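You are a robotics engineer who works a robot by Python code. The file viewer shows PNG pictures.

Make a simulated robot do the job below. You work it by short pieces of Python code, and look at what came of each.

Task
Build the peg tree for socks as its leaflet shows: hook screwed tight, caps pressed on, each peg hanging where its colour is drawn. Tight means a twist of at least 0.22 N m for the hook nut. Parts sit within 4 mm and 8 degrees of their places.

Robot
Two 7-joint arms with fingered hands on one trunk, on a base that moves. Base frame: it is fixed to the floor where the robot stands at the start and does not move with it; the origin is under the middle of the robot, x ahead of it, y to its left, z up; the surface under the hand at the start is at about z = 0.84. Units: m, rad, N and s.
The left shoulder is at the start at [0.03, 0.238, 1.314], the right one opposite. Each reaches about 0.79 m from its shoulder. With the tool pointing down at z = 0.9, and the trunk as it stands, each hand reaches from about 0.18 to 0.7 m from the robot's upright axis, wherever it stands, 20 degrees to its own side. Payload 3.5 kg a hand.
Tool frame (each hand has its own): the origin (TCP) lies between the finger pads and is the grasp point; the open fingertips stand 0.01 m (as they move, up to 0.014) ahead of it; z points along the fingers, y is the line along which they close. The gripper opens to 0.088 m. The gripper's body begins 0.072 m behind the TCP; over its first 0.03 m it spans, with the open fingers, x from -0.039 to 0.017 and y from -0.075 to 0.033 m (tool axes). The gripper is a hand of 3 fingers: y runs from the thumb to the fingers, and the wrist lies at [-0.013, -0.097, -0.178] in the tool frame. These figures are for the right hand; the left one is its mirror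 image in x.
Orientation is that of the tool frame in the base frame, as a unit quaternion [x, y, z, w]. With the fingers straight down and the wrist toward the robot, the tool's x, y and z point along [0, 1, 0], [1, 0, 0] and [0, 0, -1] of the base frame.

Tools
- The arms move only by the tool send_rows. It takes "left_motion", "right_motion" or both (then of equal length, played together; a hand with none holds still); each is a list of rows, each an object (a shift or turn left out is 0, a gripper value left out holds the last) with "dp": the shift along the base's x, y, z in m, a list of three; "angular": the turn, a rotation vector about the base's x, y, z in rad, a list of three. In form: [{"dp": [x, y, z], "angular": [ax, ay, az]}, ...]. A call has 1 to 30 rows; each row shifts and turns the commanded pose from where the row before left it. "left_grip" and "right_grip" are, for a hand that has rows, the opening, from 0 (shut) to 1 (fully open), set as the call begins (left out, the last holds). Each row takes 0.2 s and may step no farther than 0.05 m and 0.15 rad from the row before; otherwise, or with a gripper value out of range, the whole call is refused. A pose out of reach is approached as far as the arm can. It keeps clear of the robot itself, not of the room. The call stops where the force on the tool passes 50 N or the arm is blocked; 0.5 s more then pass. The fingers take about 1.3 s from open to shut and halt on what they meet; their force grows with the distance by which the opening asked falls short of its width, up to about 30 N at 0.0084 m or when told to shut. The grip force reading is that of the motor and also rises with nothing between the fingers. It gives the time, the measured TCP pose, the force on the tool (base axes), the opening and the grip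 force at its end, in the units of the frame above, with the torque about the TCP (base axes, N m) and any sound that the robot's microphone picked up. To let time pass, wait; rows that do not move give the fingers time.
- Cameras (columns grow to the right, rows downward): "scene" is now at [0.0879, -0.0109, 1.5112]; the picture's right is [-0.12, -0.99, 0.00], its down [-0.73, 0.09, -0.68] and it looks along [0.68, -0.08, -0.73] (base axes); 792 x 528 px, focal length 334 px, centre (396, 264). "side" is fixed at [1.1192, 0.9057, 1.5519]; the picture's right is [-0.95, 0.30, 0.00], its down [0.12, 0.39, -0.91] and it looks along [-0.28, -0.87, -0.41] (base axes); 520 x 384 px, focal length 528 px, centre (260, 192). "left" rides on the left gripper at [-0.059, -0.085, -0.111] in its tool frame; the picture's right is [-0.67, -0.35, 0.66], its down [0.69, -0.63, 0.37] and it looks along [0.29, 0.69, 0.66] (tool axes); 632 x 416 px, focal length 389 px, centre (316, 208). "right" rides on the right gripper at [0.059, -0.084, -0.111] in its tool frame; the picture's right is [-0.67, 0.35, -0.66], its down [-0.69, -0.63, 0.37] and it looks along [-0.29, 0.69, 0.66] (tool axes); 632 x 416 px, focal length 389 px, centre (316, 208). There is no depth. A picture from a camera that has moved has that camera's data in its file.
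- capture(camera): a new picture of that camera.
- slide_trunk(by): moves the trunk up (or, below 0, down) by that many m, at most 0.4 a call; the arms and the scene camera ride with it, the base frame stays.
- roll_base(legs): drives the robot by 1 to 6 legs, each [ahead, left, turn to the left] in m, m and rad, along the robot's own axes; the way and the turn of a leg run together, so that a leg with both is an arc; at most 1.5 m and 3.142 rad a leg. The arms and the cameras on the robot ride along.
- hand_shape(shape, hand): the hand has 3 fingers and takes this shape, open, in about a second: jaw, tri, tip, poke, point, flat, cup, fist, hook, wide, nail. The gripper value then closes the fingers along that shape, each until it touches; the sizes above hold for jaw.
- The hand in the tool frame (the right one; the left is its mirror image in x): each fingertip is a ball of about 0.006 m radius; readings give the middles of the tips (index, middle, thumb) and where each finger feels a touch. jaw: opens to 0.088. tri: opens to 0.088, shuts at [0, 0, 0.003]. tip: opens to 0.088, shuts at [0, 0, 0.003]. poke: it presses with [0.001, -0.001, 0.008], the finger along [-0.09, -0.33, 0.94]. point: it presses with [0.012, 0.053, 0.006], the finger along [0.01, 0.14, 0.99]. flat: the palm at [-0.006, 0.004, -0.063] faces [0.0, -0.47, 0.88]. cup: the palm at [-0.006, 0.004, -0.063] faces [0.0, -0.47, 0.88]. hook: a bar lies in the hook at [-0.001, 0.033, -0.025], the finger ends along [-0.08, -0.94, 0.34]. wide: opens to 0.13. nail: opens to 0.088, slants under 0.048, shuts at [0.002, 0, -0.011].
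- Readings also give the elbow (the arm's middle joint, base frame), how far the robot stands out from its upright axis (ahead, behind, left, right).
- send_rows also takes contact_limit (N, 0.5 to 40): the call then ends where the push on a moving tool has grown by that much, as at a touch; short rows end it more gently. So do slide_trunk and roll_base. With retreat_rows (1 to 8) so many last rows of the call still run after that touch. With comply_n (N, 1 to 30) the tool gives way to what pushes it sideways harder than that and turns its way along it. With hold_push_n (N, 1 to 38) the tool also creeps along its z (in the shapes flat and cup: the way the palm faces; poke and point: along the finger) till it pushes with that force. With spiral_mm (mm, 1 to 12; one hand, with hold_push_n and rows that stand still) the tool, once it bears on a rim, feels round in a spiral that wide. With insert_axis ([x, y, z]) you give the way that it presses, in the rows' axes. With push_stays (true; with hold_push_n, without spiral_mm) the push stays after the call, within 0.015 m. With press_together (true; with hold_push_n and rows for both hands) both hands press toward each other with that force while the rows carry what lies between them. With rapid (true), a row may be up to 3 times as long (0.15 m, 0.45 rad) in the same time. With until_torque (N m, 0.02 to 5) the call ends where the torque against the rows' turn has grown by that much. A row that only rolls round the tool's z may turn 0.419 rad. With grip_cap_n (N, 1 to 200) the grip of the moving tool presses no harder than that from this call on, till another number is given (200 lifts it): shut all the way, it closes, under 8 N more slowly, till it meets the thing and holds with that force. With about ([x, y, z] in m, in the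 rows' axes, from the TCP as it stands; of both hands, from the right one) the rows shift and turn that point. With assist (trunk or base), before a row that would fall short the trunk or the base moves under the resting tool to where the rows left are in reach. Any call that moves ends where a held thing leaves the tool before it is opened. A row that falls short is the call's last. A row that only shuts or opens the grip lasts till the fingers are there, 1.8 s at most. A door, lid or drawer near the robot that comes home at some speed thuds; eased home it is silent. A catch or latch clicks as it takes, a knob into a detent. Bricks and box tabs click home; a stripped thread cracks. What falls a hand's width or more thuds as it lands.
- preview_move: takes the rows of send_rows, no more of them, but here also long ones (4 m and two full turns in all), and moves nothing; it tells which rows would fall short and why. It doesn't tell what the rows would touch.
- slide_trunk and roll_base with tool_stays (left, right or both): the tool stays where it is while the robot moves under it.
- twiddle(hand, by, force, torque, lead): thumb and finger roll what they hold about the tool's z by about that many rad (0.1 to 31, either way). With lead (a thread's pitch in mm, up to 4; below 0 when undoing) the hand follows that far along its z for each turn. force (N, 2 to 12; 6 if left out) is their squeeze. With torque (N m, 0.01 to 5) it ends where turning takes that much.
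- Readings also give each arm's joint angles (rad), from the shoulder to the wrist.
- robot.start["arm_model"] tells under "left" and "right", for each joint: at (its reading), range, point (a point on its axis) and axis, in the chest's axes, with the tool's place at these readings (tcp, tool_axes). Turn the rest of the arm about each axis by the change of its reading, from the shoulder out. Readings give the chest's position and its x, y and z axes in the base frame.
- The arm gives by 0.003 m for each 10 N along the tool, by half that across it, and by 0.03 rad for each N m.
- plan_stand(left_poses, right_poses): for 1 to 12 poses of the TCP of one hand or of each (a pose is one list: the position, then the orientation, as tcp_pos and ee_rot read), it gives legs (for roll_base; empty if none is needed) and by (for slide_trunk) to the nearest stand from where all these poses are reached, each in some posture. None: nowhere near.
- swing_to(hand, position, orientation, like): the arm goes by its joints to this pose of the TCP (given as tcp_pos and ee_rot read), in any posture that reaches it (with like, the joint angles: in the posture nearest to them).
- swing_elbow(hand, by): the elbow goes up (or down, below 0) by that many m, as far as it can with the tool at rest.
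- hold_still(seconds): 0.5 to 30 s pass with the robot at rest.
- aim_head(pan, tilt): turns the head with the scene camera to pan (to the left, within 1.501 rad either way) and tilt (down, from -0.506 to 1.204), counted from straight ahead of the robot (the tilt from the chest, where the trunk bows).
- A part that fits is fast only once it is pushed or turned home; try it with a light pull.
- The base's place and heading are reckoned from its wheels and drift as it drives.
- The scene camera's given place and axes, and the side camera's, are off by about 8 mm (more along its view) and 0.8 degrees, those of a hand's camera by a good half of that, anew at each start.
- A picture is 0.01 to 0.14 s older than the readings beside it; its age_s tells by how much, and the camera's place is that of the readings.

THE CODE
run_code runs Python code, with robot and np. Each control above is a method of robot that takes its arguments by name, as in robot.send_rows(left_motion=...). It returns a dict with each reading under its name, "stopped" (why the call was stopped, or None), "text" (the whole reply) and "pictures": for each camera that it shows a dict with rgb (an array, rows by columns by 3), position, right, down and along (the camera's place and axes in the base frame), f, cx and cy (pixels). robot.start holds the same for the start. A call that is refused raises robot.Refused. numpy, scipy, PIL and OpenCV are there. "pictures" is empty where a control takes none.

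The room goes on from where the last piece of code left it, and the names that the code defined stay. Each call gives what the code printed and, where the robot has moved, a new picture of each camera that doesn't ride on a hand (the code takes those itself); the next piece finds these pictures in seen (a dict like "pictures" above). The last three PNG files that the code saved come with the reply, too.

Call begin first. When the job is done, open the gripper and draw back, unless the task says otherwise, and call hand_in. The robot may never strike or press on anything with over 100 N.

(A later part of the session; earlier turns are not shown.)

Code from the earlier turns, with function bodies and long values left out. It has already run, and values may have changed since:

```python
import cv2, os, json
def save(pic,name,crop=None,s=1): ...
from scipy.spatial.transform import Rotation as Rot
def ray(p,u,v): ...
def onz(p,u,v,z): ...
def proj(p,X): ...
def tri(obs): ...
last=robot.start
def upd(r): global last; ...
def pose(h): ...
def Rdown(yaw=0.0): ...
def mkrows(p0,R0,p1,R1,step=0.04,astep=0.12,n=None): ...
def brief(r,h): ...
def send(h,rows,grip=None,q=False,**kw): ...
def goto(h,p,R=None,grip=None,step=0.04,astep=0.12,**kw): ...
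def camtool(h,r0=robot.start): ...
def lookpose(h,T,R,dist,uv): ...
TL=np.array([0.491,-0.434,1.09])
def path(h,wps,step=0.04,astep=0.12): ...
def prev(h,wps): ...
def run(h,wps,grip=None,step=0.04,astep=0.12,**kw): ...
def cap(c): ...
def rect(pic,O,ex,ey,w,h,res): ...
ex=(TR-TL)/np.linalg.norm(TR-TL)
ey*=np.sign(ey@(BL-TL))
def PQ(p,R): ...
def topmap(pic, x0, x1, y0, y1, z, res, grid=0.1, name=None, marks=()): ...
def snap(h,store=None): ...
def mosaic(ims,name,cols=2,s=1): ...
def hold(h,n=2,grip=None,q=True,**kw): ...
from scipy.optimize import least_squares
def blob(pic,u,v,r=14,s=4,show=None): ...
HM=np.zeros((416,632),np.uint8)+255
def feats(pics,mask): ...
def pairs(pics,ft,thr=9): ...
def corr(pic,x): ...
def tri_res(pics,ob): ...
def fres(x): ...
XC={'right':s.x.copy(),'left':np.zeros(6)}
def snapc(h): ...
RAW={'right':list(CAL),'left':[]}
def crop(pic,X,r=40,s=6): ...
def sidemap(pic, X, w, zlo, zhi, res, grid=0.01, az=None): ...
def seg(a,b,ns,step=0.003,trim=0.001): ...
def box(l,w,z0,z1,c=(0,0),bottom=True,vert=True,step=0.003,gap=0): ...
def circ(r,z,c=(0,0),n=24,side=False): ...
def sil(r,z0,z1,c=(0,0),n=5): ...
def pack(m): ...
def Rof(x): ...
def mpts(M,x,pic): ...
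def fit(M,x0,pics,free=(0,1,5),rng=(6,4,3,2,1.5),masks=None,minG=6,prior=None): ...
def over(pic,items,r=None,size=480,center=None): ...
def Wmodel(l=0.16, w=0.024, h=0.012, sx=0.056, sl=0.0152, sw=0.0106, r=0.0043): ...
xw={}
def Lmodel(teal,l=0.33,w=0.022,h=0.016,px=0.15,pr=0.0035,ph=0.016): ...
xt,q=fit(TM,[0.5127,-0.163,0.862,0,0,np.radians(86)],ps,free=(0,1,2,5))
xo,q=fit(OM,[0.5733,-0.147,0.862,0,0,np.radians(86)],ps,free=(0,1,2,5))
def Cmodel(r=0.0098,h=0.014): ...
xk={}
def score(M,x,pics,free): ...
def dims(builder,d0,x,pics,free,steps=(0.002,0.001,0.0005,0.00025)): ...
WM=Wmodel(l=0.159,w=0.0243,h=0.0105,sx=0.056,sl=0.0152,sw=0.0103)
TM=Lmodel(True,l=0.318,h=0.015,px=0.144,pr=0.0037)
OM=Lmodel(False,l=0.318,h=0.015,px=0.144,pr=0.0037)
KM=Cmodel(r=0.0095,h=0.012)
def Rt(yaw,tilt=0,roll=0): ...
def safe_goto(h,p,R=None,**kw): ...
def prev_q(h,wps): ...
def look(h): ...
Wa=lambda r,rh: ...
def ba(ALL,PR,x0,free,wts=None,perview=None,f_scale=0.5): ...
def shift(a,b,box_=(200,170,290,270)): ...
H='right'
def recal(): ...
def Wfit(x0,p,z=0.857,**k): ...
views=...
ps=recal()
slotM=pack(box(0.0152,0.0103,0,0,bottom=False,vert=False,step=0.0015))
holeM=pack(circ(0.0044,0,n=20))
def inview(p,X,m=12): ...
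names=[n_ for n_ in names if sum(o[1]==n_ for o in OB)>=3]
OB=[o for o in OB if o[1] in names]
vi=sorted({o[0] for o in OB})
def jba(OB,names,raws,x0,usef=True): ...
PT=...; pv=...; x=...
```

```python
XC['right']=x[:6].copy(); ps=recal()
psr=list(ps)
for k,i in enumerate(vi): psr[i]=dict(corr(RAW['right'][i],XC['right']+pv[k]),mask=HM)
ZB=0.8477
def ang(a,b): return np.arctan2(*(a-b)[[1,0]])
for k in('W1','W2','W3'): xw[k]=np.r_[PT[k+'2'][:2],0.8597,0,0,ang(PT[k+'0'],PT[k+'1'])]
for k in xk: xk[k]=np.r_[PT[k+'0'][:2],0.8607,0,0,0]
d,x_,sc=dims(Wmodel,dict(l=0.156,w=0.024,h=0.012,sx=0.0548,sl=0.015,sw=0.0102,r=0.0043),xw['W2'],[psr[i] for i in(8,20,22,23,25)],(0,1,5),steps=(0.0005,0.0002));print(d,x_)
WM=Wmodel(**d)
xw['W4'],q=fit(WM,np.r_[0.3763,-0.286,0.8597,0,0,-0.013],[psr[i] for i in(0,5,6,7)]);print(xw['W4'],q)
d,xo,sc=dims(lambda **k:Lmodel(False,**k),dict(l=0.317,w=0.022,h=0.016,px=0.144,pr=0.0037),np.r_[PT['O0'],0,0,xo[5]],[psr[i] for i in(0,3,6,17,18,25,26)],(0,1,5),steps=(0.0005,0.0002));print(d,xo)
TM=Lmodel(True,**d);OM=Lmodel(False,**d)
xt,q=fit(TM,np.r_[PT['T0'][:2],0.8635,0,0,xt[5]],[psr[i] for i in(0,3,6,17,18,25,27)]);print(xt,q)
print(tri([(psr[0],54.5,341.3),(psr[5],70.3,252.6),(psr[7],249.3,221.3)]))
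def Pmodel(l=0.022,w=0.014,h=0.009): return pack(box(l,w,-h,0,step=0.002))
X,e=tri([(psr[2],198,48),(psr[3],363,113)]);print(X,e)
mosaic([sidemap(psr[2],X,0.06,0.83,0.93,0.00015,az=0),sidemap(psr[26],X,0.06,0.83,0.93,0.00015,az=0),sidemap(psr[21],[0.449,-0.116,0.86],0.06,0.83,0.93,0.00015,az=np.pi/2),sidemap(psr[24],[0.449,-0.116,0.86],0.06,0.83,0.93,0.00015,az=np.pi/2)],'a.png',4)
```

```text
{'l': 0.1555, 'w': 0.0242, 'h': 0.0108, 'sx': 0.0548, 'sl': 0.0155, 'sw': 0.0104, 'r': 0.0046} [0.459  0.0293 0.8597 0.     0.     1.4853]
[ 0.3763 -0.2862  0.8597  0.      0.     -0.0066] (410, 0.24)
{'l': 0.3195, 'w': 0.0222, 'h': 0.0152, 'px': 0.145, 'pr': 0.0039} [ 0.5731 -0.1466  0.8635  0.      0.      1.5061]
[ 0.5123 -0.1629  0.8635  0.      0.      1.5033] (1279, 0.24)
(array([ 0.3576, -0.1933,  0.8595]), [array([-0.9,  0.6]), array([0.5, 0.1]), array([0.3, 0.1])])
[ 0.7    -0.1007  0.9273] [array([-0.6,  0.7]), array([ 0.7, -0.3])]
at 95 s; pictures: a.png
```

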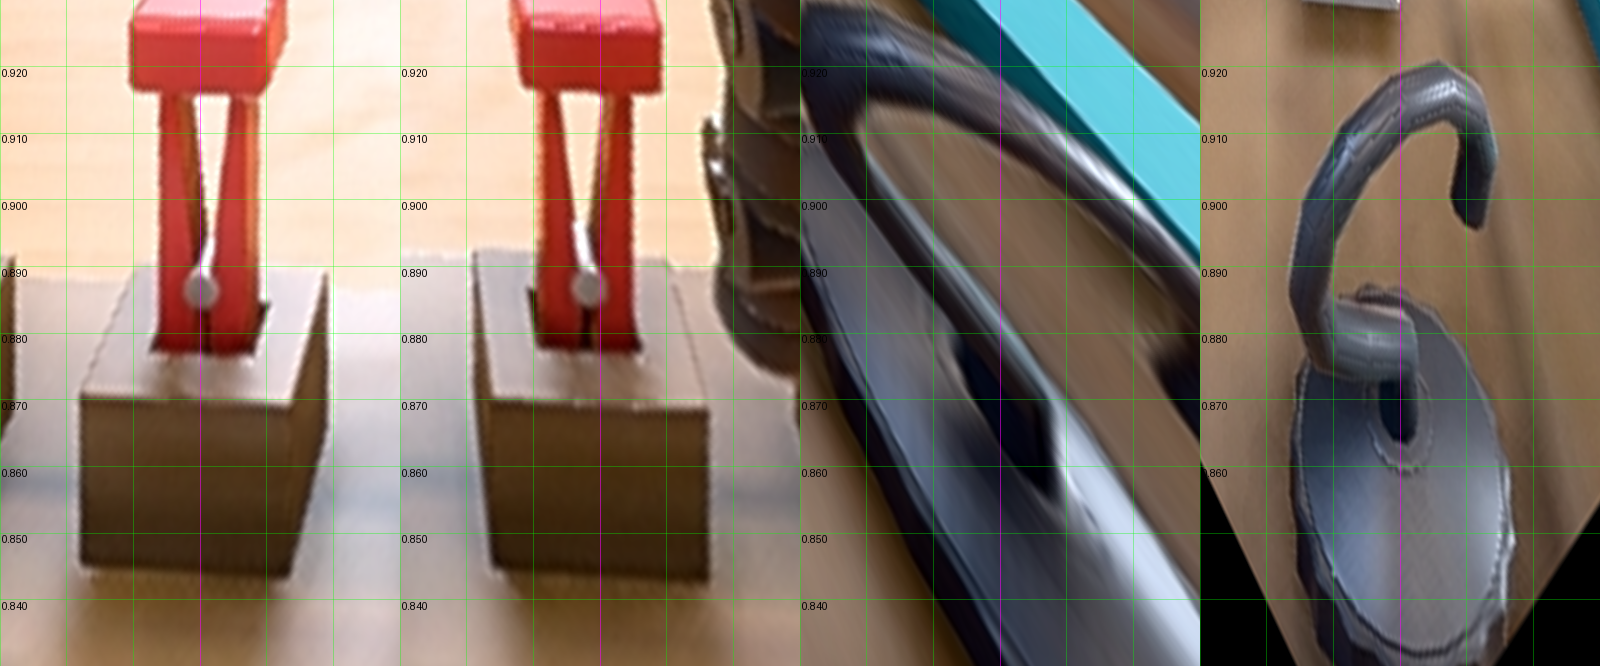

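```python
def meas(h):
    p,R=pose(h)
    c=cap(h); cc,A=CT0[h]
    Rc=Rot.from_matrix(np.array([c['right'],c['down'],c['along']]).T)*Rot.from_matrix(A.T).inv()
    p2=c['position']-Rc.apply(cc)
    return (p+p2)/2, Rot.from_quat([R.as_quat(),Rc.as_quat()]).mean()
def meancam(raws):
    cs=[];As=[]
    for c in raws:
        R=Rot.from_quat(c['q']);cs.append(R.inv().apply(c['position']-c['tcp']));As.append((R.inv()*Rot.from_matrix(np.array([c['right'],c['down'],c['along']]).T)).as_quat())
    return np.mean(cs,0),Rot.from_quat(As).mean().as_matrix().T
CT0={'right':meancam(RAW['right'])}; print(CT0)
CT0['left']=(CT0['right'][0]*[-1,1,1],CT0['right'][1]*[-1,1,1]*np.array([[-1],[1],[1]]))
def rel(h,dp,rv=(0,0,0),n=None,grip=None,step=0.04,astep=0.12,**kw):
    dp=np.array(dp,float);rv=np.array(rv,float)
    if n is None: n=max(1,int(np.ceil(max(np.linalg.norm(dp)/step,np.linalg.norm(rv)/astep))))
    return send(h,[{'dp':(dp/n).tolist(),'angular':(rv/n).tolist()}]*n,grip,**kw)
def fine(h,p,R,tol=0.0007,it=2):
    for k in range(it):
        pm,Rm=meas(h);e=np.asarray(p)-pm;rv=(R*Rm.inv()).as_rotvec()
        if np.linalg.norm(e)<tol*(1+k) and np.linalg.norm(rv)<0.006: break
        rel(h,e,rv,q=True)
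def yawof(x): return (np.degrees(x[5])-90+90)%180-90
x=xw['W1'];R=Rt(yawof(x));print(yawof(x))
run(H,[([0.40,-0.05,0.98],R),([x[0],x[1],0.95],R),([x[0],x[1],0.878],R)],grip=0.5)
fine(H,[x[0],x[1],0.878],R)
r=rel(H,[0,0,-0.028],n=14,contact_limit=2.5); print(r['text']); print(meas(H)[0])
```

```text
{'right': (array([ 0.0586, -0.0843, -0.1113]), array([[-0.6698,  0.349 , -0.6554],
       [-0.6858, -0.6291,  0.3659],
       [-0.2846,  0.6946,  0.6607]]))}
-7.189228506555054
right pos [ 0.3586 -0.0464  0.8778] rpy [-0.2  0.2 -7.5] F [-0.9, 0.0, 0.1] T [0.0, -0.01, 0.02] w 0.0443 gf 0.1 stop None
right pos [ 0.3572 -0.0428  0.8703] rpy [ 0.3  0.3 -7.1] F [0.8, 0.6, 1.2] T [-0.06, 0.04, 0.0] w 0.0438 gf 0.0 stop stopped in row 6 (right hand): the force on the tool changed by as much as was asked; the commanded pose now lies on the row's line, as far along as the tool got
clock: 100.1
left_tcp_pos: [0.4975, 0.3016, 1.2034]
left_ee_rot: [0.707, 0.707, 0.0, -0.001]
left_force: [0.3, -0.4, -0.1]
left_ft_torque: [0.01, 0.0, 0.03]
left_grip_width: 0.0878
left_gripper_force: 0.1
left_shape: jaw
left_fingertips: [[-0.005, 0.0486, 0.0028], [0.0089, 0.0502, 0.0034], [-0.0002, -0.0504, 0.0012]]
left_joint angles: [0.74, 0.698, 0.014, 1.92, 1.635, -2.466, 1.365]
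left_elbow: [0.2328, 0.4041, 1.1658]
right_tcp_pos: [0.3572, -0.0428, 0.8703]
right_ee_rot: [0.749, 0.662, 0.0, -0.004]
right_force: [0.8, 0.6, 1.2]
right_ft_torque: [-0.06, 0.04, 0.0]
right_grip_width: 0.0438
right_gripper_force: 0.0
right_shape: jaw
right_fingertips: [[0.0051, 0.0283, 0.0044], [-0.0085, 0.0282, 0.0033], [0.0001, -0.0271, 0.0026]]
right_touch: [-, -, [-0.0041, -0.0315, 0.0092]]
right_joint angles: [0.74, 0.473, -1.428, 1.855, 0.707, -1.85, 2.314]
right_elbow: [0.2304, -0.3275, 1.1043]
right joints allow a turn about the tool's z of: [1.047, -4.363]
trunk travel left (down, up): [-0.381, 0.073]
robot x, y, heading: [-0.0006, 0.0011, -0.003]
stands out: [0.562, 0.23, 0.48, 0.381]
chest position: [-0.0221, 0.0011, 1.3072]
chest axes: [[0.9998, 0.0, -0.0177], [0.0, 1.0, -0.0007], [0.0177, 0.0007, 0.9998]]
head pan, tilt: [-0.201, 0.848]
stopped in row 6 (right hand): the force on the tool changed by as much as was asked; the commanded pose now lies on the row's line, as far along as the tool got
[ 0.3572 -0.0424  0.8701]
at 100 s; pictures: scene, side
```

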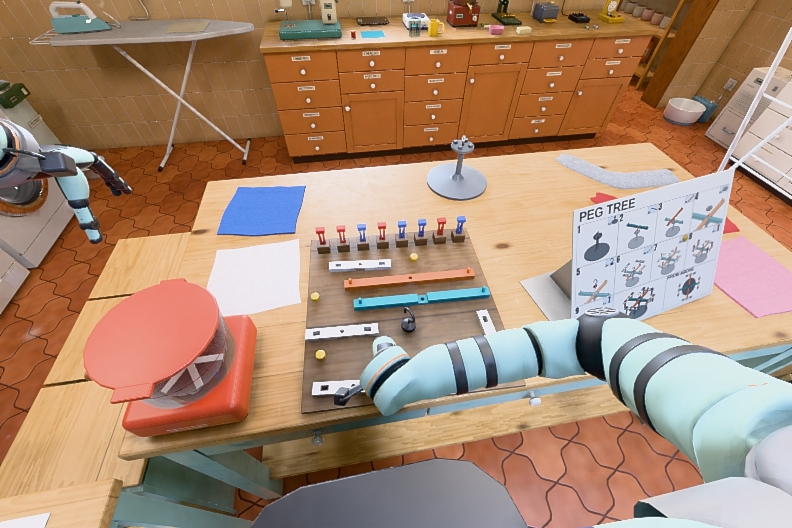

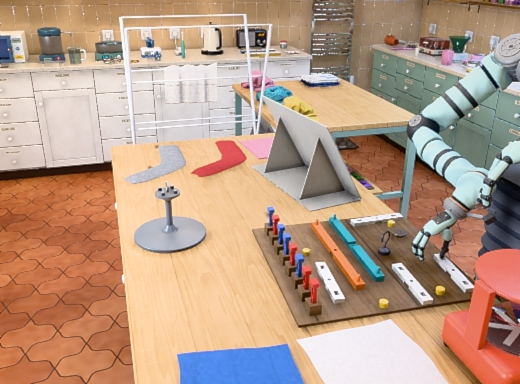

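```python
p1=look(H)
rel(H,[0,0,0.09])
p2=look(H)
mosaic([p1,p2],'a.png',2,1.3)
prevS=seen['scene']
save(prevS,'b.png',(280,200,540,440),4)
```

```text
right pos [ 0.3563 -0.0429  0.9617] rpy [ 0.3  0.2 -7.1] F [0.3, 0.1, -0.9] T [-0.02, 0.03, -0.06] w 0.0442 gf 0.2 stop None
at 102 s; pictures: scene, side, a.png, b.png
```

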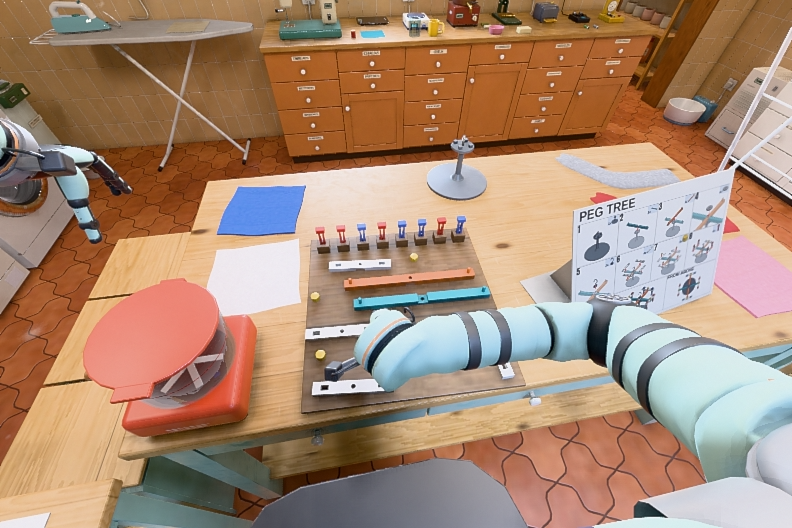

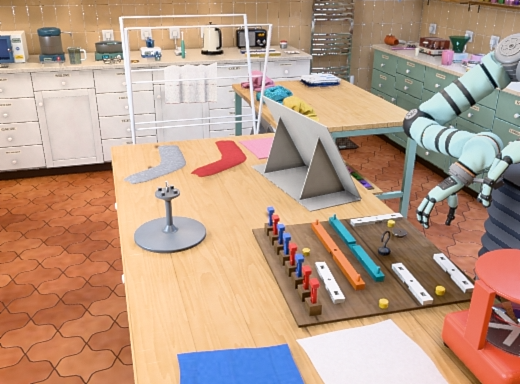

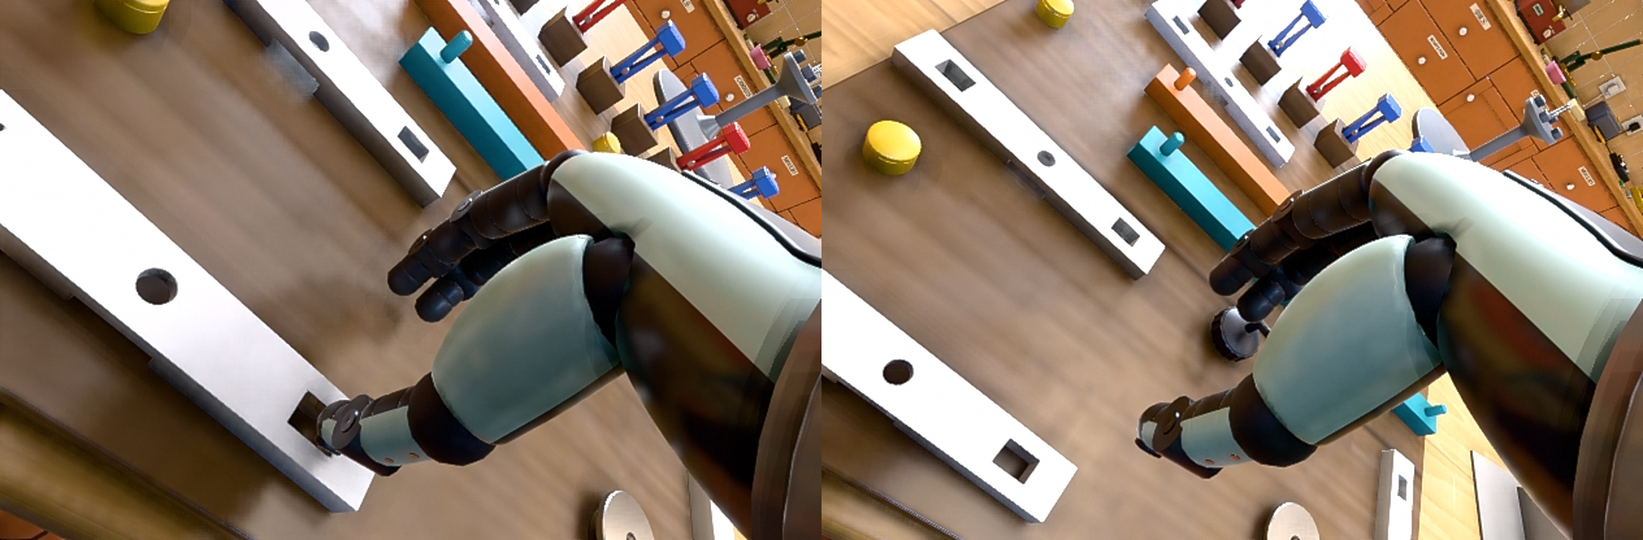

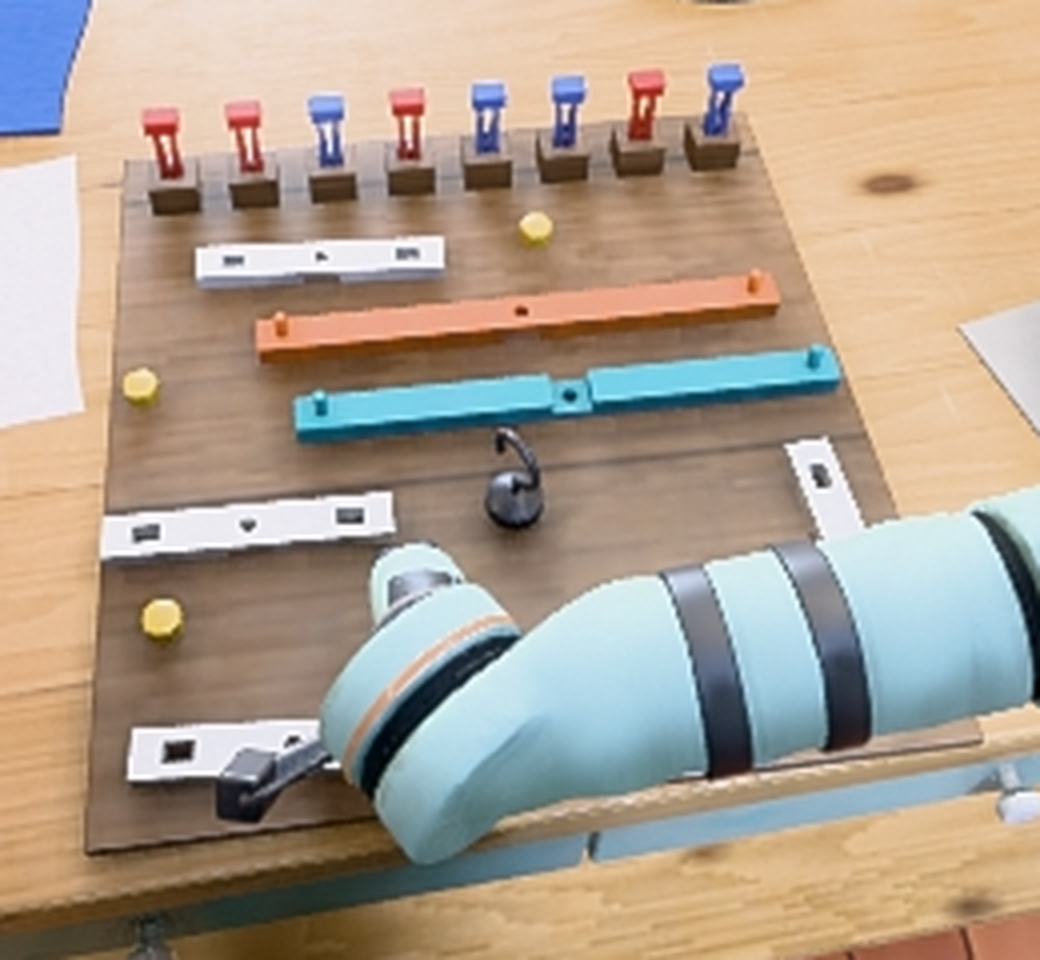

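```python
p2=look(H)
a=onz(p2,(898-822)/1.3,372/1.3,0.8597);b=onz(p2,(1015-822)/1.3,461/1.3,0.8597);print(a,b,np.linalg.norm(a-b))
x,q=fit(WM,np.r_[a,0,0,ang(a,b)],[p2],rng=(6,4,2,1.5));print(x,q,yawof(x)); xw['W1']=x
R=Rt(yawof(x))
run(H,[([x[0],x[1],0.95],R),([x[0],x[1],0.885],R)],grip=0.5,step=0.02)
fine(H,[x[0],x[1],0.885],R)
p3=look(H); x2,q=fit(WM,x,[p3],rng=(10,6,4,2,1.5));print(x2,q)
mosaic([p3,over(p3,[(WM,x2)],size=416)],'a.png',2,1.2)
```

```text
[0.3358 0.0189 0.8597] [ 0.3284 -0.0349  0.8597] 0.05430170336102157
[0.3357 0.0184 0.8597 0.     0.     1.4414] (146, 0.24) -7.412797687936319
right pos [0.3349 0.0186 0.8852] rpy [ 0.2  0.2 -7.5] F [0.4, 1.1, 0.3] T [0.0, 0.0, -0.02] w 0.0442 gf 0.0 stop None
[0.3358 0.0189 0.8597 0.     0.     1.4392] (155, 0.25)
at 105 s; pictures: scene, side, a.png
```

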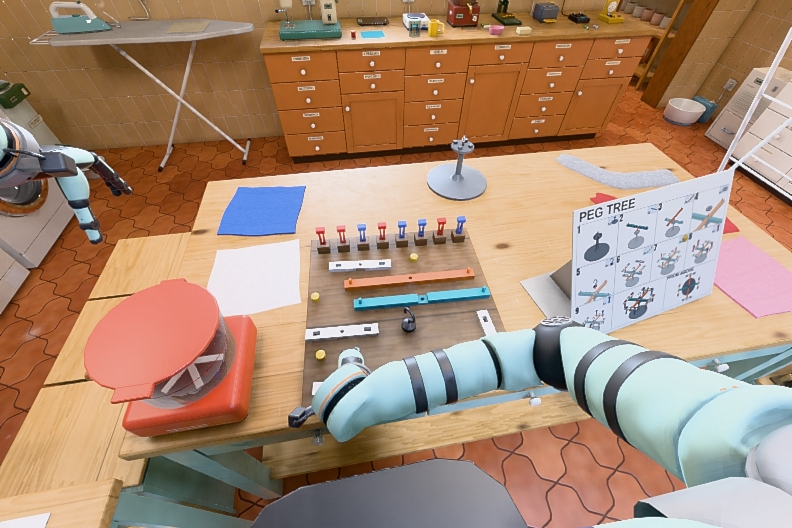

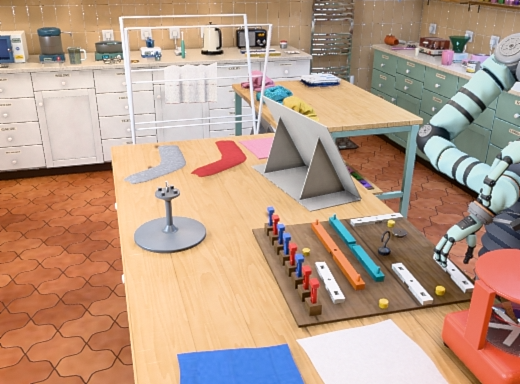

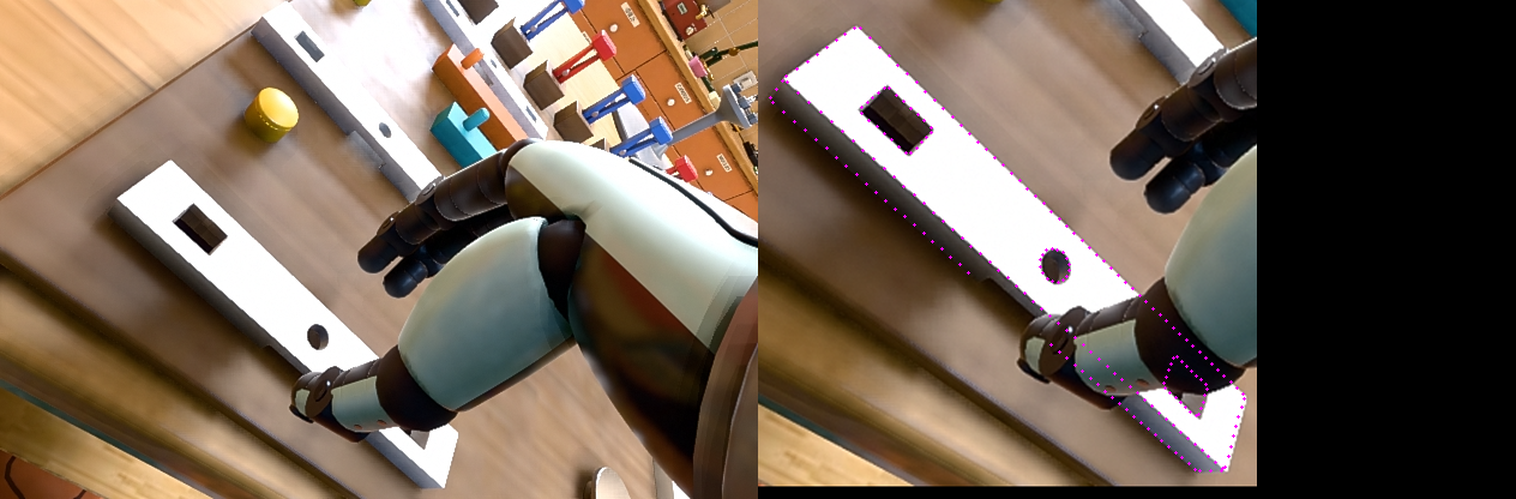

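```python
rel(H,[0,0,-0.018],q=True)
r=rel(H,[0,0,-0.016],n=10,contact_limit=2.5); print(r.get('right_touch'),meas(H)[0])
if r['stopped'] and last['right_tcp_pos'][2]<0.862:
    rel(H,[0,0,0.0012],q=True)
    r=hold(H,1,0.0,q=False,grip_cap_n=15); print(r.get('right_touch'),r['right_fingertips'])
    p3=look(H); x2,q=fit(WM,x,[p3],rng=(6,4,2,1.5));print(x2,q)
    rel(H,[0,0,0.03],step=0.01)
    p4=look(H)
    mosaic([p3,p4],'a.png',2,1.2)
```

```text
right pos [0.3358 0.0185 0.8595] rpy [-0.1 -0.1 -7. ] F [0.2, -0.4, 0.0] T [0.0, -0.01, 0.02] w 0.0434 gf 0.1 stop stopped in row 7 (right hand): the force on the tool changed by as much as was asked; the commanded pose now lies on the row's line, as far along as the tool got
None [0.3361 0.0189 0.8598]
right pos [0.3362 0.0184 0.8601] rpy [-0.1 -0.1 -7.1] F [0.1, 0.0, -1.2] T [0.02, 0.0, 0.01] w 0.0192 gf 14.7 stop None
[[0.0048, 0.0089, 0.0023], [-0.0089, 0.0094, 0.003], [-0.0006, -0.0147, 0.0024]] [[0.0064, 0.013, 0.003], [-0.0095, 0.0131, 0.0033], [0.0003, -0.0189, 0.0016]]
[0.3342 0.0179 0.8597 0.     0.     1.4815] (178, 0.46)
right pos [0.3368 0.0198 0.8907] rpy [-0.1 -0.1 -7.1] F [0.4, -0.2, -0.4] T [0.0, 0.01, 0.03] w 0.0167 gf 14.8 stop None
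at 112 s; pictures: scene, side, a.png
```

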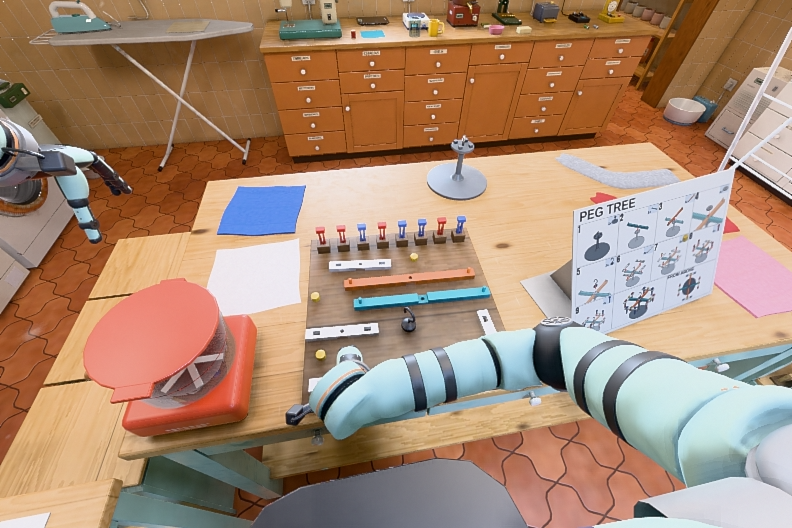

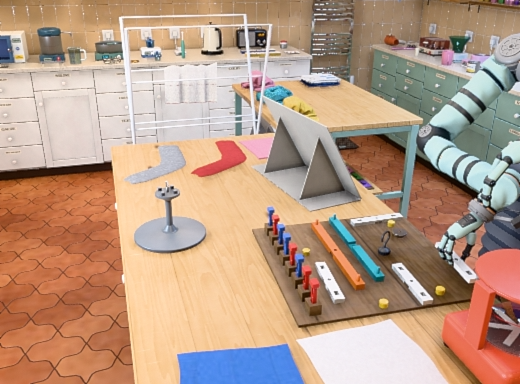

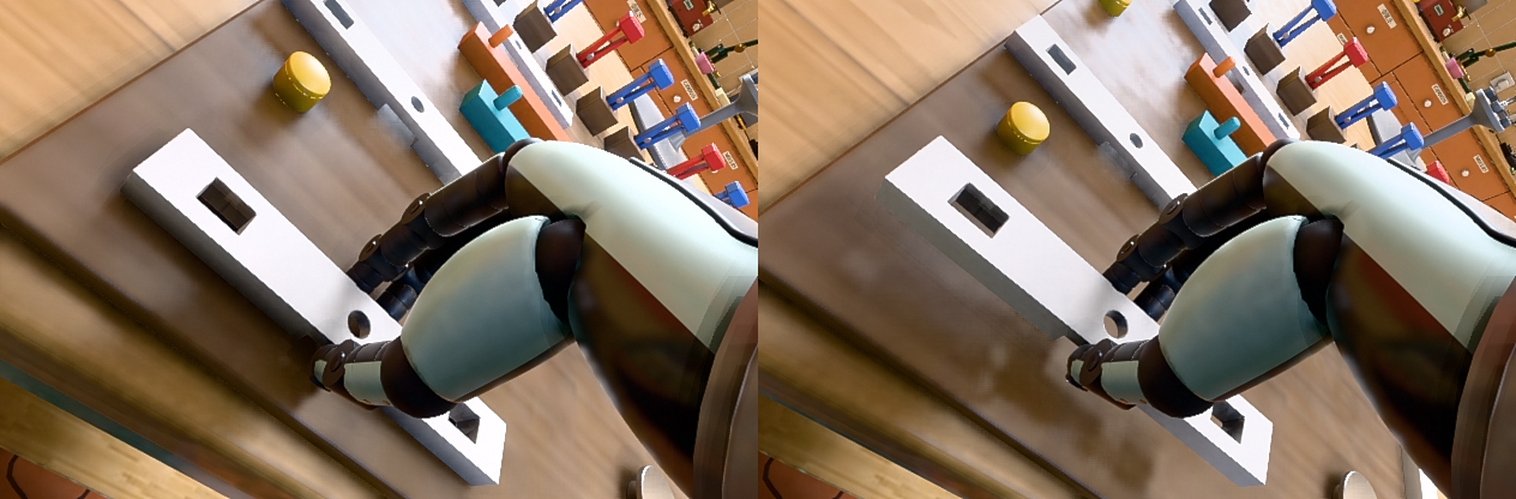

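```python
def handmask(h,r=None):
    r=r or last
    m=np.zeros((416,632),np.uint8)+255
    cv2.fillPoly(m,[np.array([(410,135),(425,108),(500,115),(632,190),(632,416),(560,416),(480,290),(385,352),(345,350),(322,300),(328,255),(365,205)])],0)
    c,A=CT0['right'];cam=corr(dict(position=c,right=A[0],down=A[1],along=A[2],f=389,cx=316,cy=208),XC[h]*([1]*6 if h=='right' else [-1,1,1,1,-1,-1]))
    T=np.array(r[h+'_fingertips'])*([1,1,1] if h=='right' else [-1,1,1]);uv=proj(cam,T)
    I=lambda a:(int(a[0]),int(a[1]))
    for k,(b,w) in enumerate([((430,140),36),((430,170),36),((360,310),50)]):
        mid=uv[k]*0.6+np.array(b)*0.4+([-4,-14] if k<2 else [-6,12])
        cv2.line(m,I(uv[k]),I(mid),0,w);cv2.line(m,I(mid),b,0,w+14)
    return m if h=='right' else m[:,::-1].copy()
def look(h):
    hold(h,1); p=snapc(h); p['mask']=handmask(h); return p
def armpts(h,p=None,R=None,el=None):
    if p is None: p,R=pose(h)
    sx=np.array([1 if h=='right' else -1,1,1])
    S_=[([0,0.035,-0.03],0.025),([0,0.03,-0.07],0.03),([0,-0.035,-0.04],0.025),([-0.011,-0.02,-0.09],0.045),([-0.013,-0.06,-0.135],0.04),([-0.013,-0.097,-0.178],0.058),([0.065,-0.094,-0.12],0.028)]
    out=[(p+R.apply(np.array(c)*sx),r) for c,r in S_]
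    el=np.array(last[h+'_elbow']) if el is None else el; w=out[5][0]
    return out+[(w+(el-w)*t,0.045 if t<1 else 0.06) for t in(0.2,0.4,0.6,0.8,1)]
def d_leaf(X):
    u=np.clip((X-TL)@ex,0,0.44);v=np.clip((X-TL)@ey,0,0.3);return np.linalg.norm(X-(TL+u*ex+v*ey))
def d_app(X):
    return np.hypot(max(0,np.hypot(X[0]-0.42,X[1]-0.31)-0.105),max(0,X[2]-1.045))
def clear(h,**k):
    a=armpts(h,**k); return 'leaf %.3f app %.3f'%(min(d_leaf(c)-r for c,r in a),min(d_app(c)-r for c,r in a))+' elbow '+str(last[h+'_elbow'])
def held(M,xg,p,R,pic,free=(0,1,2,3,4,5),rng=(6,4,2.5,1.5),**k):
    # xg: (pos, Rot) of the part in the tool frame -> refit
    Rw=R*xg[1];e=Rw.as_euler('xyz');x0=np.r_[p+R.apply(xg[0]),e]
    x,q=fit(M,x0,[pic],free=free,rng=rng,**k);return x,q
def totool(x,p,R): return R.inv().apply(x[:3]-p),R.inv()*Rof(x)
def campose(h,pic):
    # tool pose consistent with this picture's camera
    cc,A=CT0[h];cam=corr(dict(position=cc,right=A[0],down=A[1],along=A[2],f=389),XC[h])
    Rc=Rot.from_matrix(np.array([pic['right'],pic['down'],pic['along']]).T)*Rot.from_matrix(np.array([cam['right'],cam['down'],cam['along']]).T).inv()
    return pic['position']-Rc.apply(cam['position']),Rc
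p3['mask']=handmask(H)
g=totool(x2,*campose(H,p3));print(g[0])
rel(H,[0,0,0.08],step=0.02)
p4=look(H); x4,q=held(WM,g,*campose(H,p4),p4);print(x4,q,totool(x4,*campose(H,p4))[0],np.degrees(x4[3:]))
mosaic([np.where(p4['mask'][...,None]>0,p4['rgb'],p4['rgb']//2+np.uint8([100,0,0])),over(p4,[(WM,x4)],size=416)],'a.png',2,1.2)
goto(H,[0.45,-0.12,0.97],Rt(-6),step=0.025);print(clear(H))
goto(H,[0.56,-0.21,0.97],Rt(-6),step=0.025);print(clear(H))
```

```text
[-0.0005 -0.0021  0.0008]
right pos [0.3365 0.0193 0.9732] rpy [-0.1 -0.1 -7. ] F [0.6, -0.2, -0.3] T [0.01, 0.02, 0.01] w 0.0163 gf 15.0 stop None
[0.334  0.0201 0.9715 0.0439 0.0602 1.3927] (171, 0.24) [ 0.0002 -0.0026  0.0005] [ 2.5143  3.4512 79.7936]
right pos [ 0.4503 -0.121   0.9675] rpy [ 0.1  0.1 -6. ] F [1.4, 0.5, -1.0] T [-0.03, 0.02, 0.01] w 0.016 gf 15.6 stop None
leaf 0.194 app 0.232 elbow [0.2459, -0.3901, 1.1666]
right pos [ 0.5593 -0.2088  0.971 ] rpy [ 0.1  0.1 -6. ] F [0.6, -0.2, -0.1] T [0.04, 0.01, -0.03] w 0.0163 gf 15.2 stop None
leaf 0.155 app 0.318 elbow [0.2526, -0.4087, 1.2031]
at 118 s; pictures: scene, side, a.png
```

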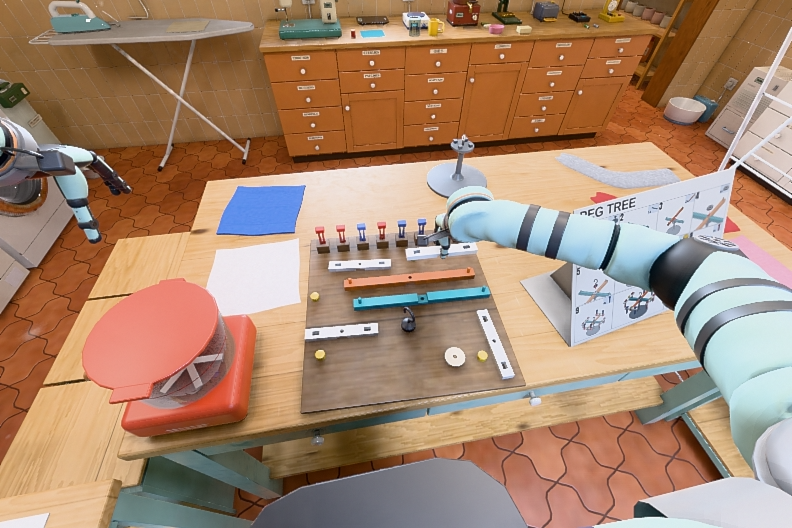

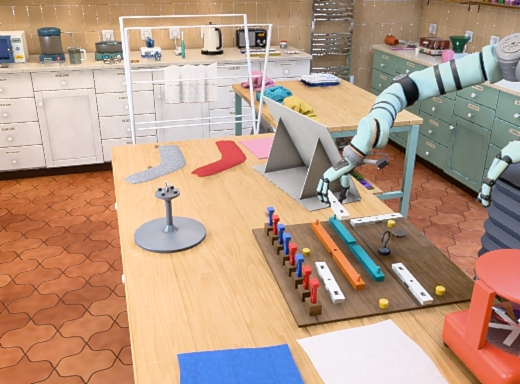

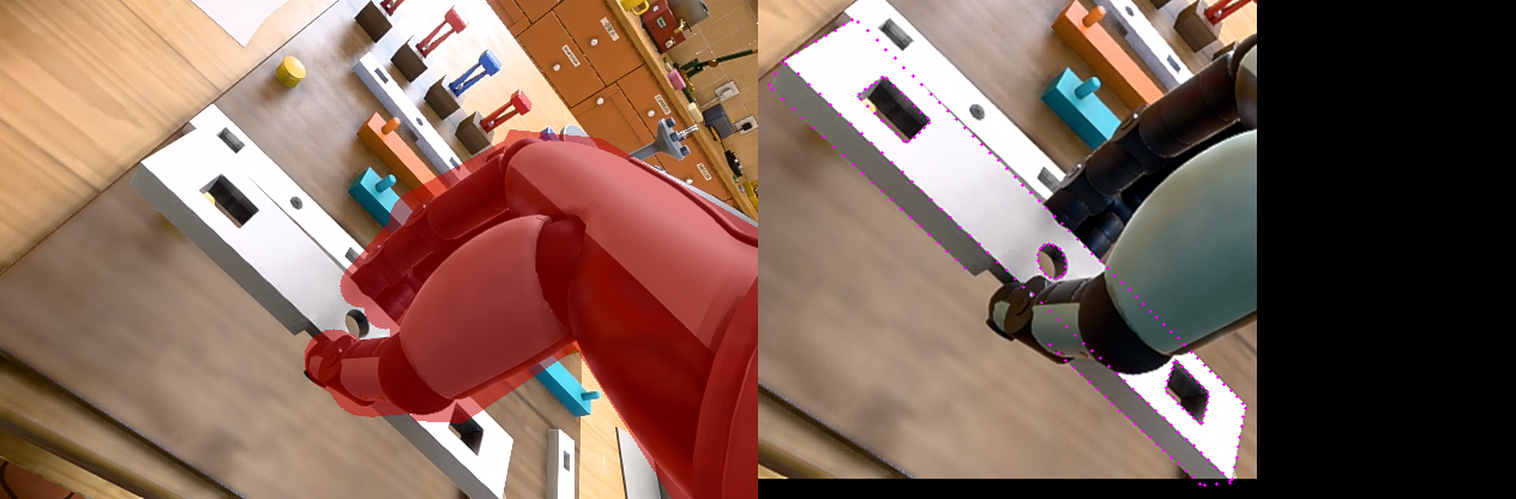

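```python
def toolfor(g,pos,Rp):
    R=Rp*g[1].inv(); return np.asarray(pos)-R.apply(g[0]),R
def Rz(d): return Rot.from_euler('z',d,degrees=True)
def inhand(h,M,g,show=None,**k):
    pic=look(h);cp=campose(h,pic);x,q=held(M,g,*cp,pic,**k);g2=totool(x,*cp)
    print('in hand',g2[0],'pose',x[:3],np.degrees(x[3:]).round(1),q)
    if show is not None: show.append(over(pic,[(M,x)],size=416))
    return g2,pic,x
g=totool(x4,*campose(H,p4)); sh=[]
g,pic,x=inhand(H,WM,g,sh)
pp,R=toolfor(g,[0.615,-0.272,0.8597],Rz(86))
safe_goto(H,pp+[0,0,0.1],R,step=0.025);print(clear(H))
safe_goto(H,pp+[0,0,0.012],R,step=0.02);print(clear(H))
g,pic,x=inhand(H,WM,g,sh)
r=rel(H,[0,0,-0.018],n=9,contact_limit=2.5)
g,pic,x=inhand(H,WM,g,sh)
mosaic(sh,'a.png',3)
```

```text
in hand [-0.0007 -0.0033  0.0004] pose [ 0.5546 -0.2087  0.9697] [ 2.   1.2 86.1] (178, 0.18)
right pos [ 0.6161 -0.2728  0.9576] rpy [ 1.4 -1.7 -6.3] F [0.1, 0.0, -0.7] T [-0.04, 0.01, -0.01] w 0.0163 gf 14.9 stop None
leaf 0.100 app 0.389 elbow [0.2621, -0.4034, 1.2083]
right pos [ 0.6216 -0.2718  0.8726] rpy [ 1.4 -1.7 -6.3] F [-0.9, 0.1, 0.4] T [0.0, -0.01, 0.01] w 0.0161 gf 14.6 stop None
leaf 0.096 app 0.388 elbow [0.266, -0.3615, 1.1652]
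in hand [ 0.     -0.0034  0.0006] pose [ 0.6174 -0.2718  0.8712] [-0.5 -1.2 84.6] (180, 0.23)
right pos [ 0.622  -0.2707  0.8599] rpy [ 1.4 -1.7 -6.3] F [0.5, 0.3, 1.3] T [0.03, 0.0, -0.06] w 0.0158 gf 15.0 stop stopped in row 9 (right hand): the force on the tool changed by as much as was asked; the commanded pose now lies on the row's line, as far along as the tool got
in hand [-0.0002 -0.0031  0.0004] pose [ 0.6181 -0.2719  0.8592] [ 0.8 -0.2 85.6] (177, 0.22)
at 124 s; pictures: scene, side, a.png
```

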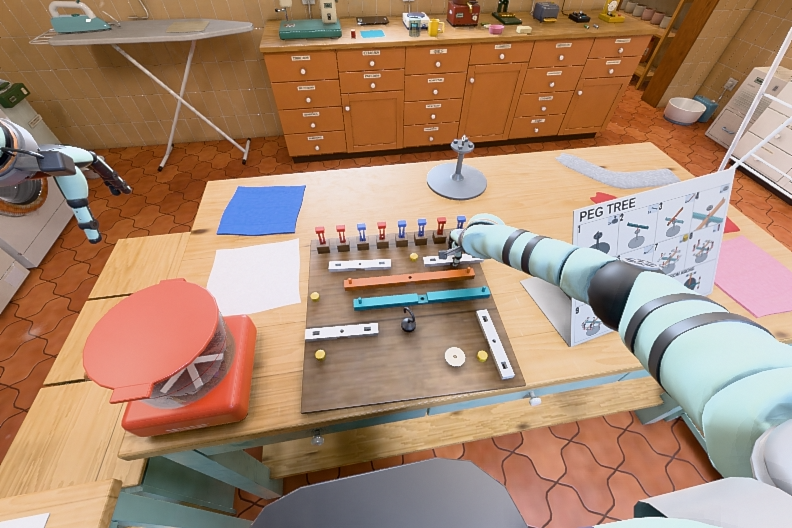

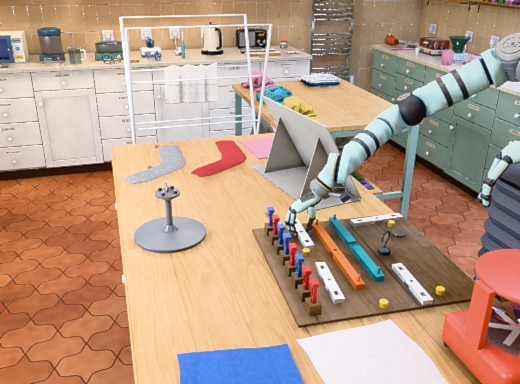

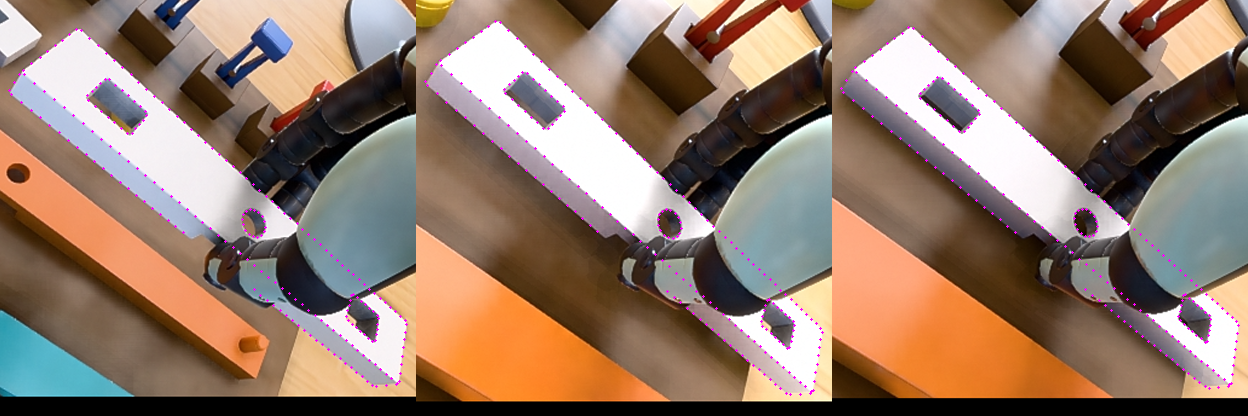

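```python
hold(H,3,0.38,q=False)
rel(H,[0,0,0.02],step=0.01,q=True); rel(H,[0,0,0.08],q=True)
pic=look(H); xw['W1'],q=fit(WM,[0.618,-0.272,0.8597,0,0,np.radians(86)],[pic],rng=(8,5,3,1.5));print(xw['W1'],q)
def approach(h,M,x0,zhover,R=None,opening=0.5,off=(0,0),free=(0,1,5),zs=0.97,yaw=None,show=None,via=()):
    x=np.array(x0,float)
    def tgt(x):
        y=yawof(x) if yaw is None else (yaw(x) if callable(yaw) else yaw)
        return x[:2]+Rof(x).apply([off[0],off[1],0])[:2],Rt(y)
    xy,R=tgt(x)
    wps=list(via)+[([*xy,max(zs,zhover)],R),([*xy,zhover],R)]
    t=prev_q(h,wps)
    if 'fall short' in t: print(t); raise RuntimeError('reach')
    run(h,wps[:-1],grip=opening,q=True,step=0.035); r=goto(h,*wps[-1],q=True,step=0.02,contact_limit=None) if False else goto(h,*wps[-1],q=True,step=0.02)
    pic=look(h); x2,q=fit(M,x,[pic],free=free,rng=(8,5,3,1.5))
    print('seen',x2[:3],np.degrees(x2[5]).round(1),q,'shift mm',((x2-x)[:2]*1000).round(1),clear(h))
    if show is not None: show.append(over(pic,[(M,x2)],size=416))
    if np.linalg.norm((x2-x)[:2])>0.004 or q[1]>0.5: raise RuntimeError('check')
    xy,R=tgt((x+x2)/2); fine(h,[*xy,zhover],R)
    return (x+x2)/2
sh=[]
x=approach(H,WM,xw['W2'],0.885,show=sh,via=[([0.52,-0.12,0.98],Rt(-5))])
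mosaic(sh,'a.png',3)
```

```text
right pos [ 0.6201 -0.2726  0.8597] rpy [ 1.4 -1.7 -6.3] F [-0.1, -0.2, 1.0] T [0.01, 0.02, 0.01] w 0.0322 gf 0.1 stop None
[ 0.6193 -0.2721  0.8597  0.      0.      1.4926] (225, 0.24)
seen [0.4585 0.0299 0.8597] 85.2 (180, 0.22) shift mm [-0.5  0.6] leaf 0.231 app 0.080 elbow [0.2649, -0.2395, 1.1229]
at 134 s; pictures: scene, side, a.png
```

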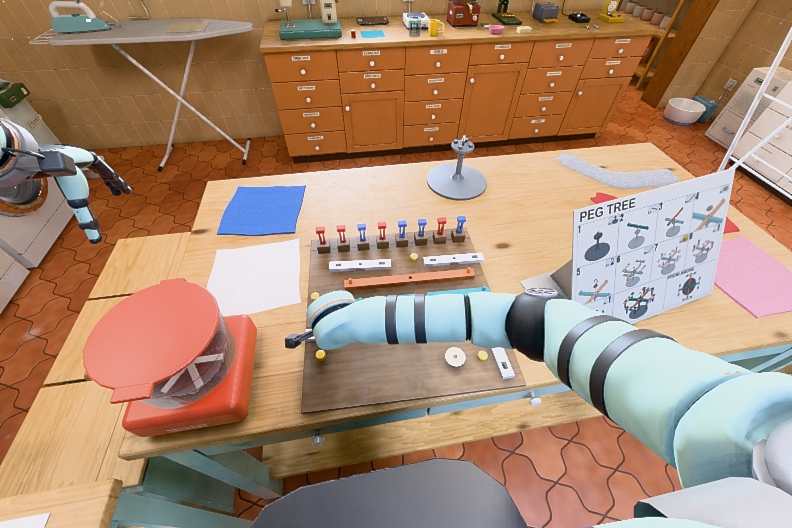

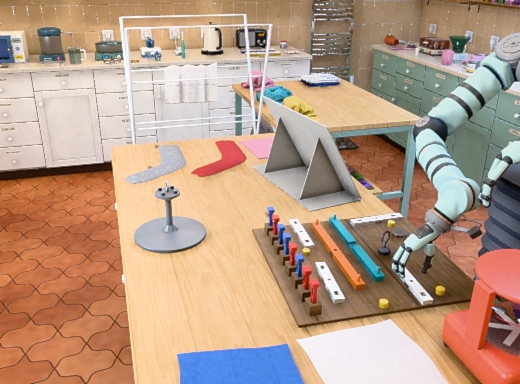

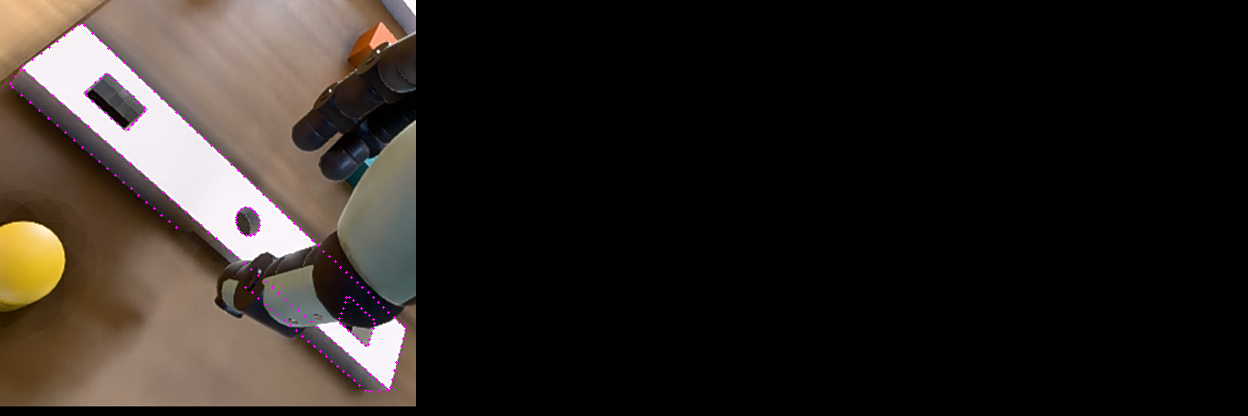

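```python
def descend_grip(h,z,cap_n,zfloor=None,pre=0.006):
    z0=meas(h)[0][2]
    if z0-z-pre>0.001:
        r=rel(h,[0,0,-(z0-z-pre)],step=0.004,q=True,contact_limit=4)
        if r['stopped']: brief(r,h); raise RuntimeError('early touch')
    z0=meas(h)[0][2]
    r=rel(h,[0,0,-(z0-z)-(0.004 if zfloor else 0)],step=0.0016,q=True,contact_limit=2.5)
    z1=meas(h)[0][2]; print('down at',round(z1,4),'touch' if r['stopped'] else 'free')
    if r['stopped'] and z1>z+0.003: raise RuntimeError('early touch')
    if r['stopped']: rel(h,[0,0,0.0006],q=True)
    r=hold(h,1,0.0,q=False,grip_cap_n=cap_n); print(r.get(h+'_touch'))
    return r
xy=x[:2]+Rof(x).apply([-0.028,0,0])[:2]
goto(H,[*xy,0.885],Rt(yawof(x)),q=True); fine(H,[*xy,0.885],Rt(yawof(x)))
descend_grip(H,0.8595,25,zfloor=True)
g=totool(x,*meas(H)); sh=[]
g,pic,x_=inhand(H,WM,g,sh)
rel(H,[0,0,0.02],step=0.01); g,pic,x_=inhand(H,WM,g,sh)
rel(H,[0,0,0.09],step=0.02); g,pic,x_=inhand(H,WM,g,sh)
for k in range(3):
    upd(robot.hold_still(seconds=2)); g,pic,x_=inhand(H,WM,g); print(last['right_grip_width'])
mosaic(sh,'a.png',3)
```

```text
down at 0.8588 touch
right pos [0.4555 0.0008 0.8598] rpy [-0.2 -0.2 -4.9] F [-0.4, 0.6, 0.4] T [0.0, 0.05, 0.01] w 0.0177 gf 22.3 stop None
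[[0.0046, 0.0097, 0.0041], [-0.0086, 0.0086, 0.0039], [-0.0003, -0.0157, 0.0033]]
in hand [ 0.0279 -0.0012 -0.0005] pose [0.4578 0.0286 0.8597] [ 1.5  0.3 84.4] (156, 0.22)
right pos [0.4563 0.0013 0.8806] rpy [-0.2 -0.2 -4.9] F [0.1, -0.3, -0.6] T [-0.02, 0.02, -0.01] w 0.0159 gf 25.2 stop None
in hand [ 0.028  -0.0013  0.0006] pose [0.4577 0.0306 0.8791] [ 1.9  2.3 84.6] (158, 0.27)
right pos [0.4568 0.0037 0.9704] rpy [-0.1 -0.1 -4.9] F [0.1, -0.5, -0.8] T [0.01, 0.04, 0.02] w 0.0159 gf 25.3 stop None
in hand [ 0.0277 -0.0023  0.0004] pose [0.4573 0.0313 0.9699] [ 2.3  2.  86.7] (157, 0.24)
in hand [ 0.0289 -0.0033 -0.0002] pose [0.4563 0.0326 0.9704] [10.6  2.1 86.8] (54, 0.26)
0.0151
in hand [ 0.0276 -0.0023 -0.0002] pose [0.4572 0.0313 0.9704] [11.7 -0.1 87.9] (34, 0.16)
0.0144
in hand [ 0.0269 -0.0023  0.0009] pose [0.4572 0.0306 0.9693] [ 2.4  3.2 86.8] (156, 0.25)
0.0159
at 150 s; pictures: scene, side, a.png
```

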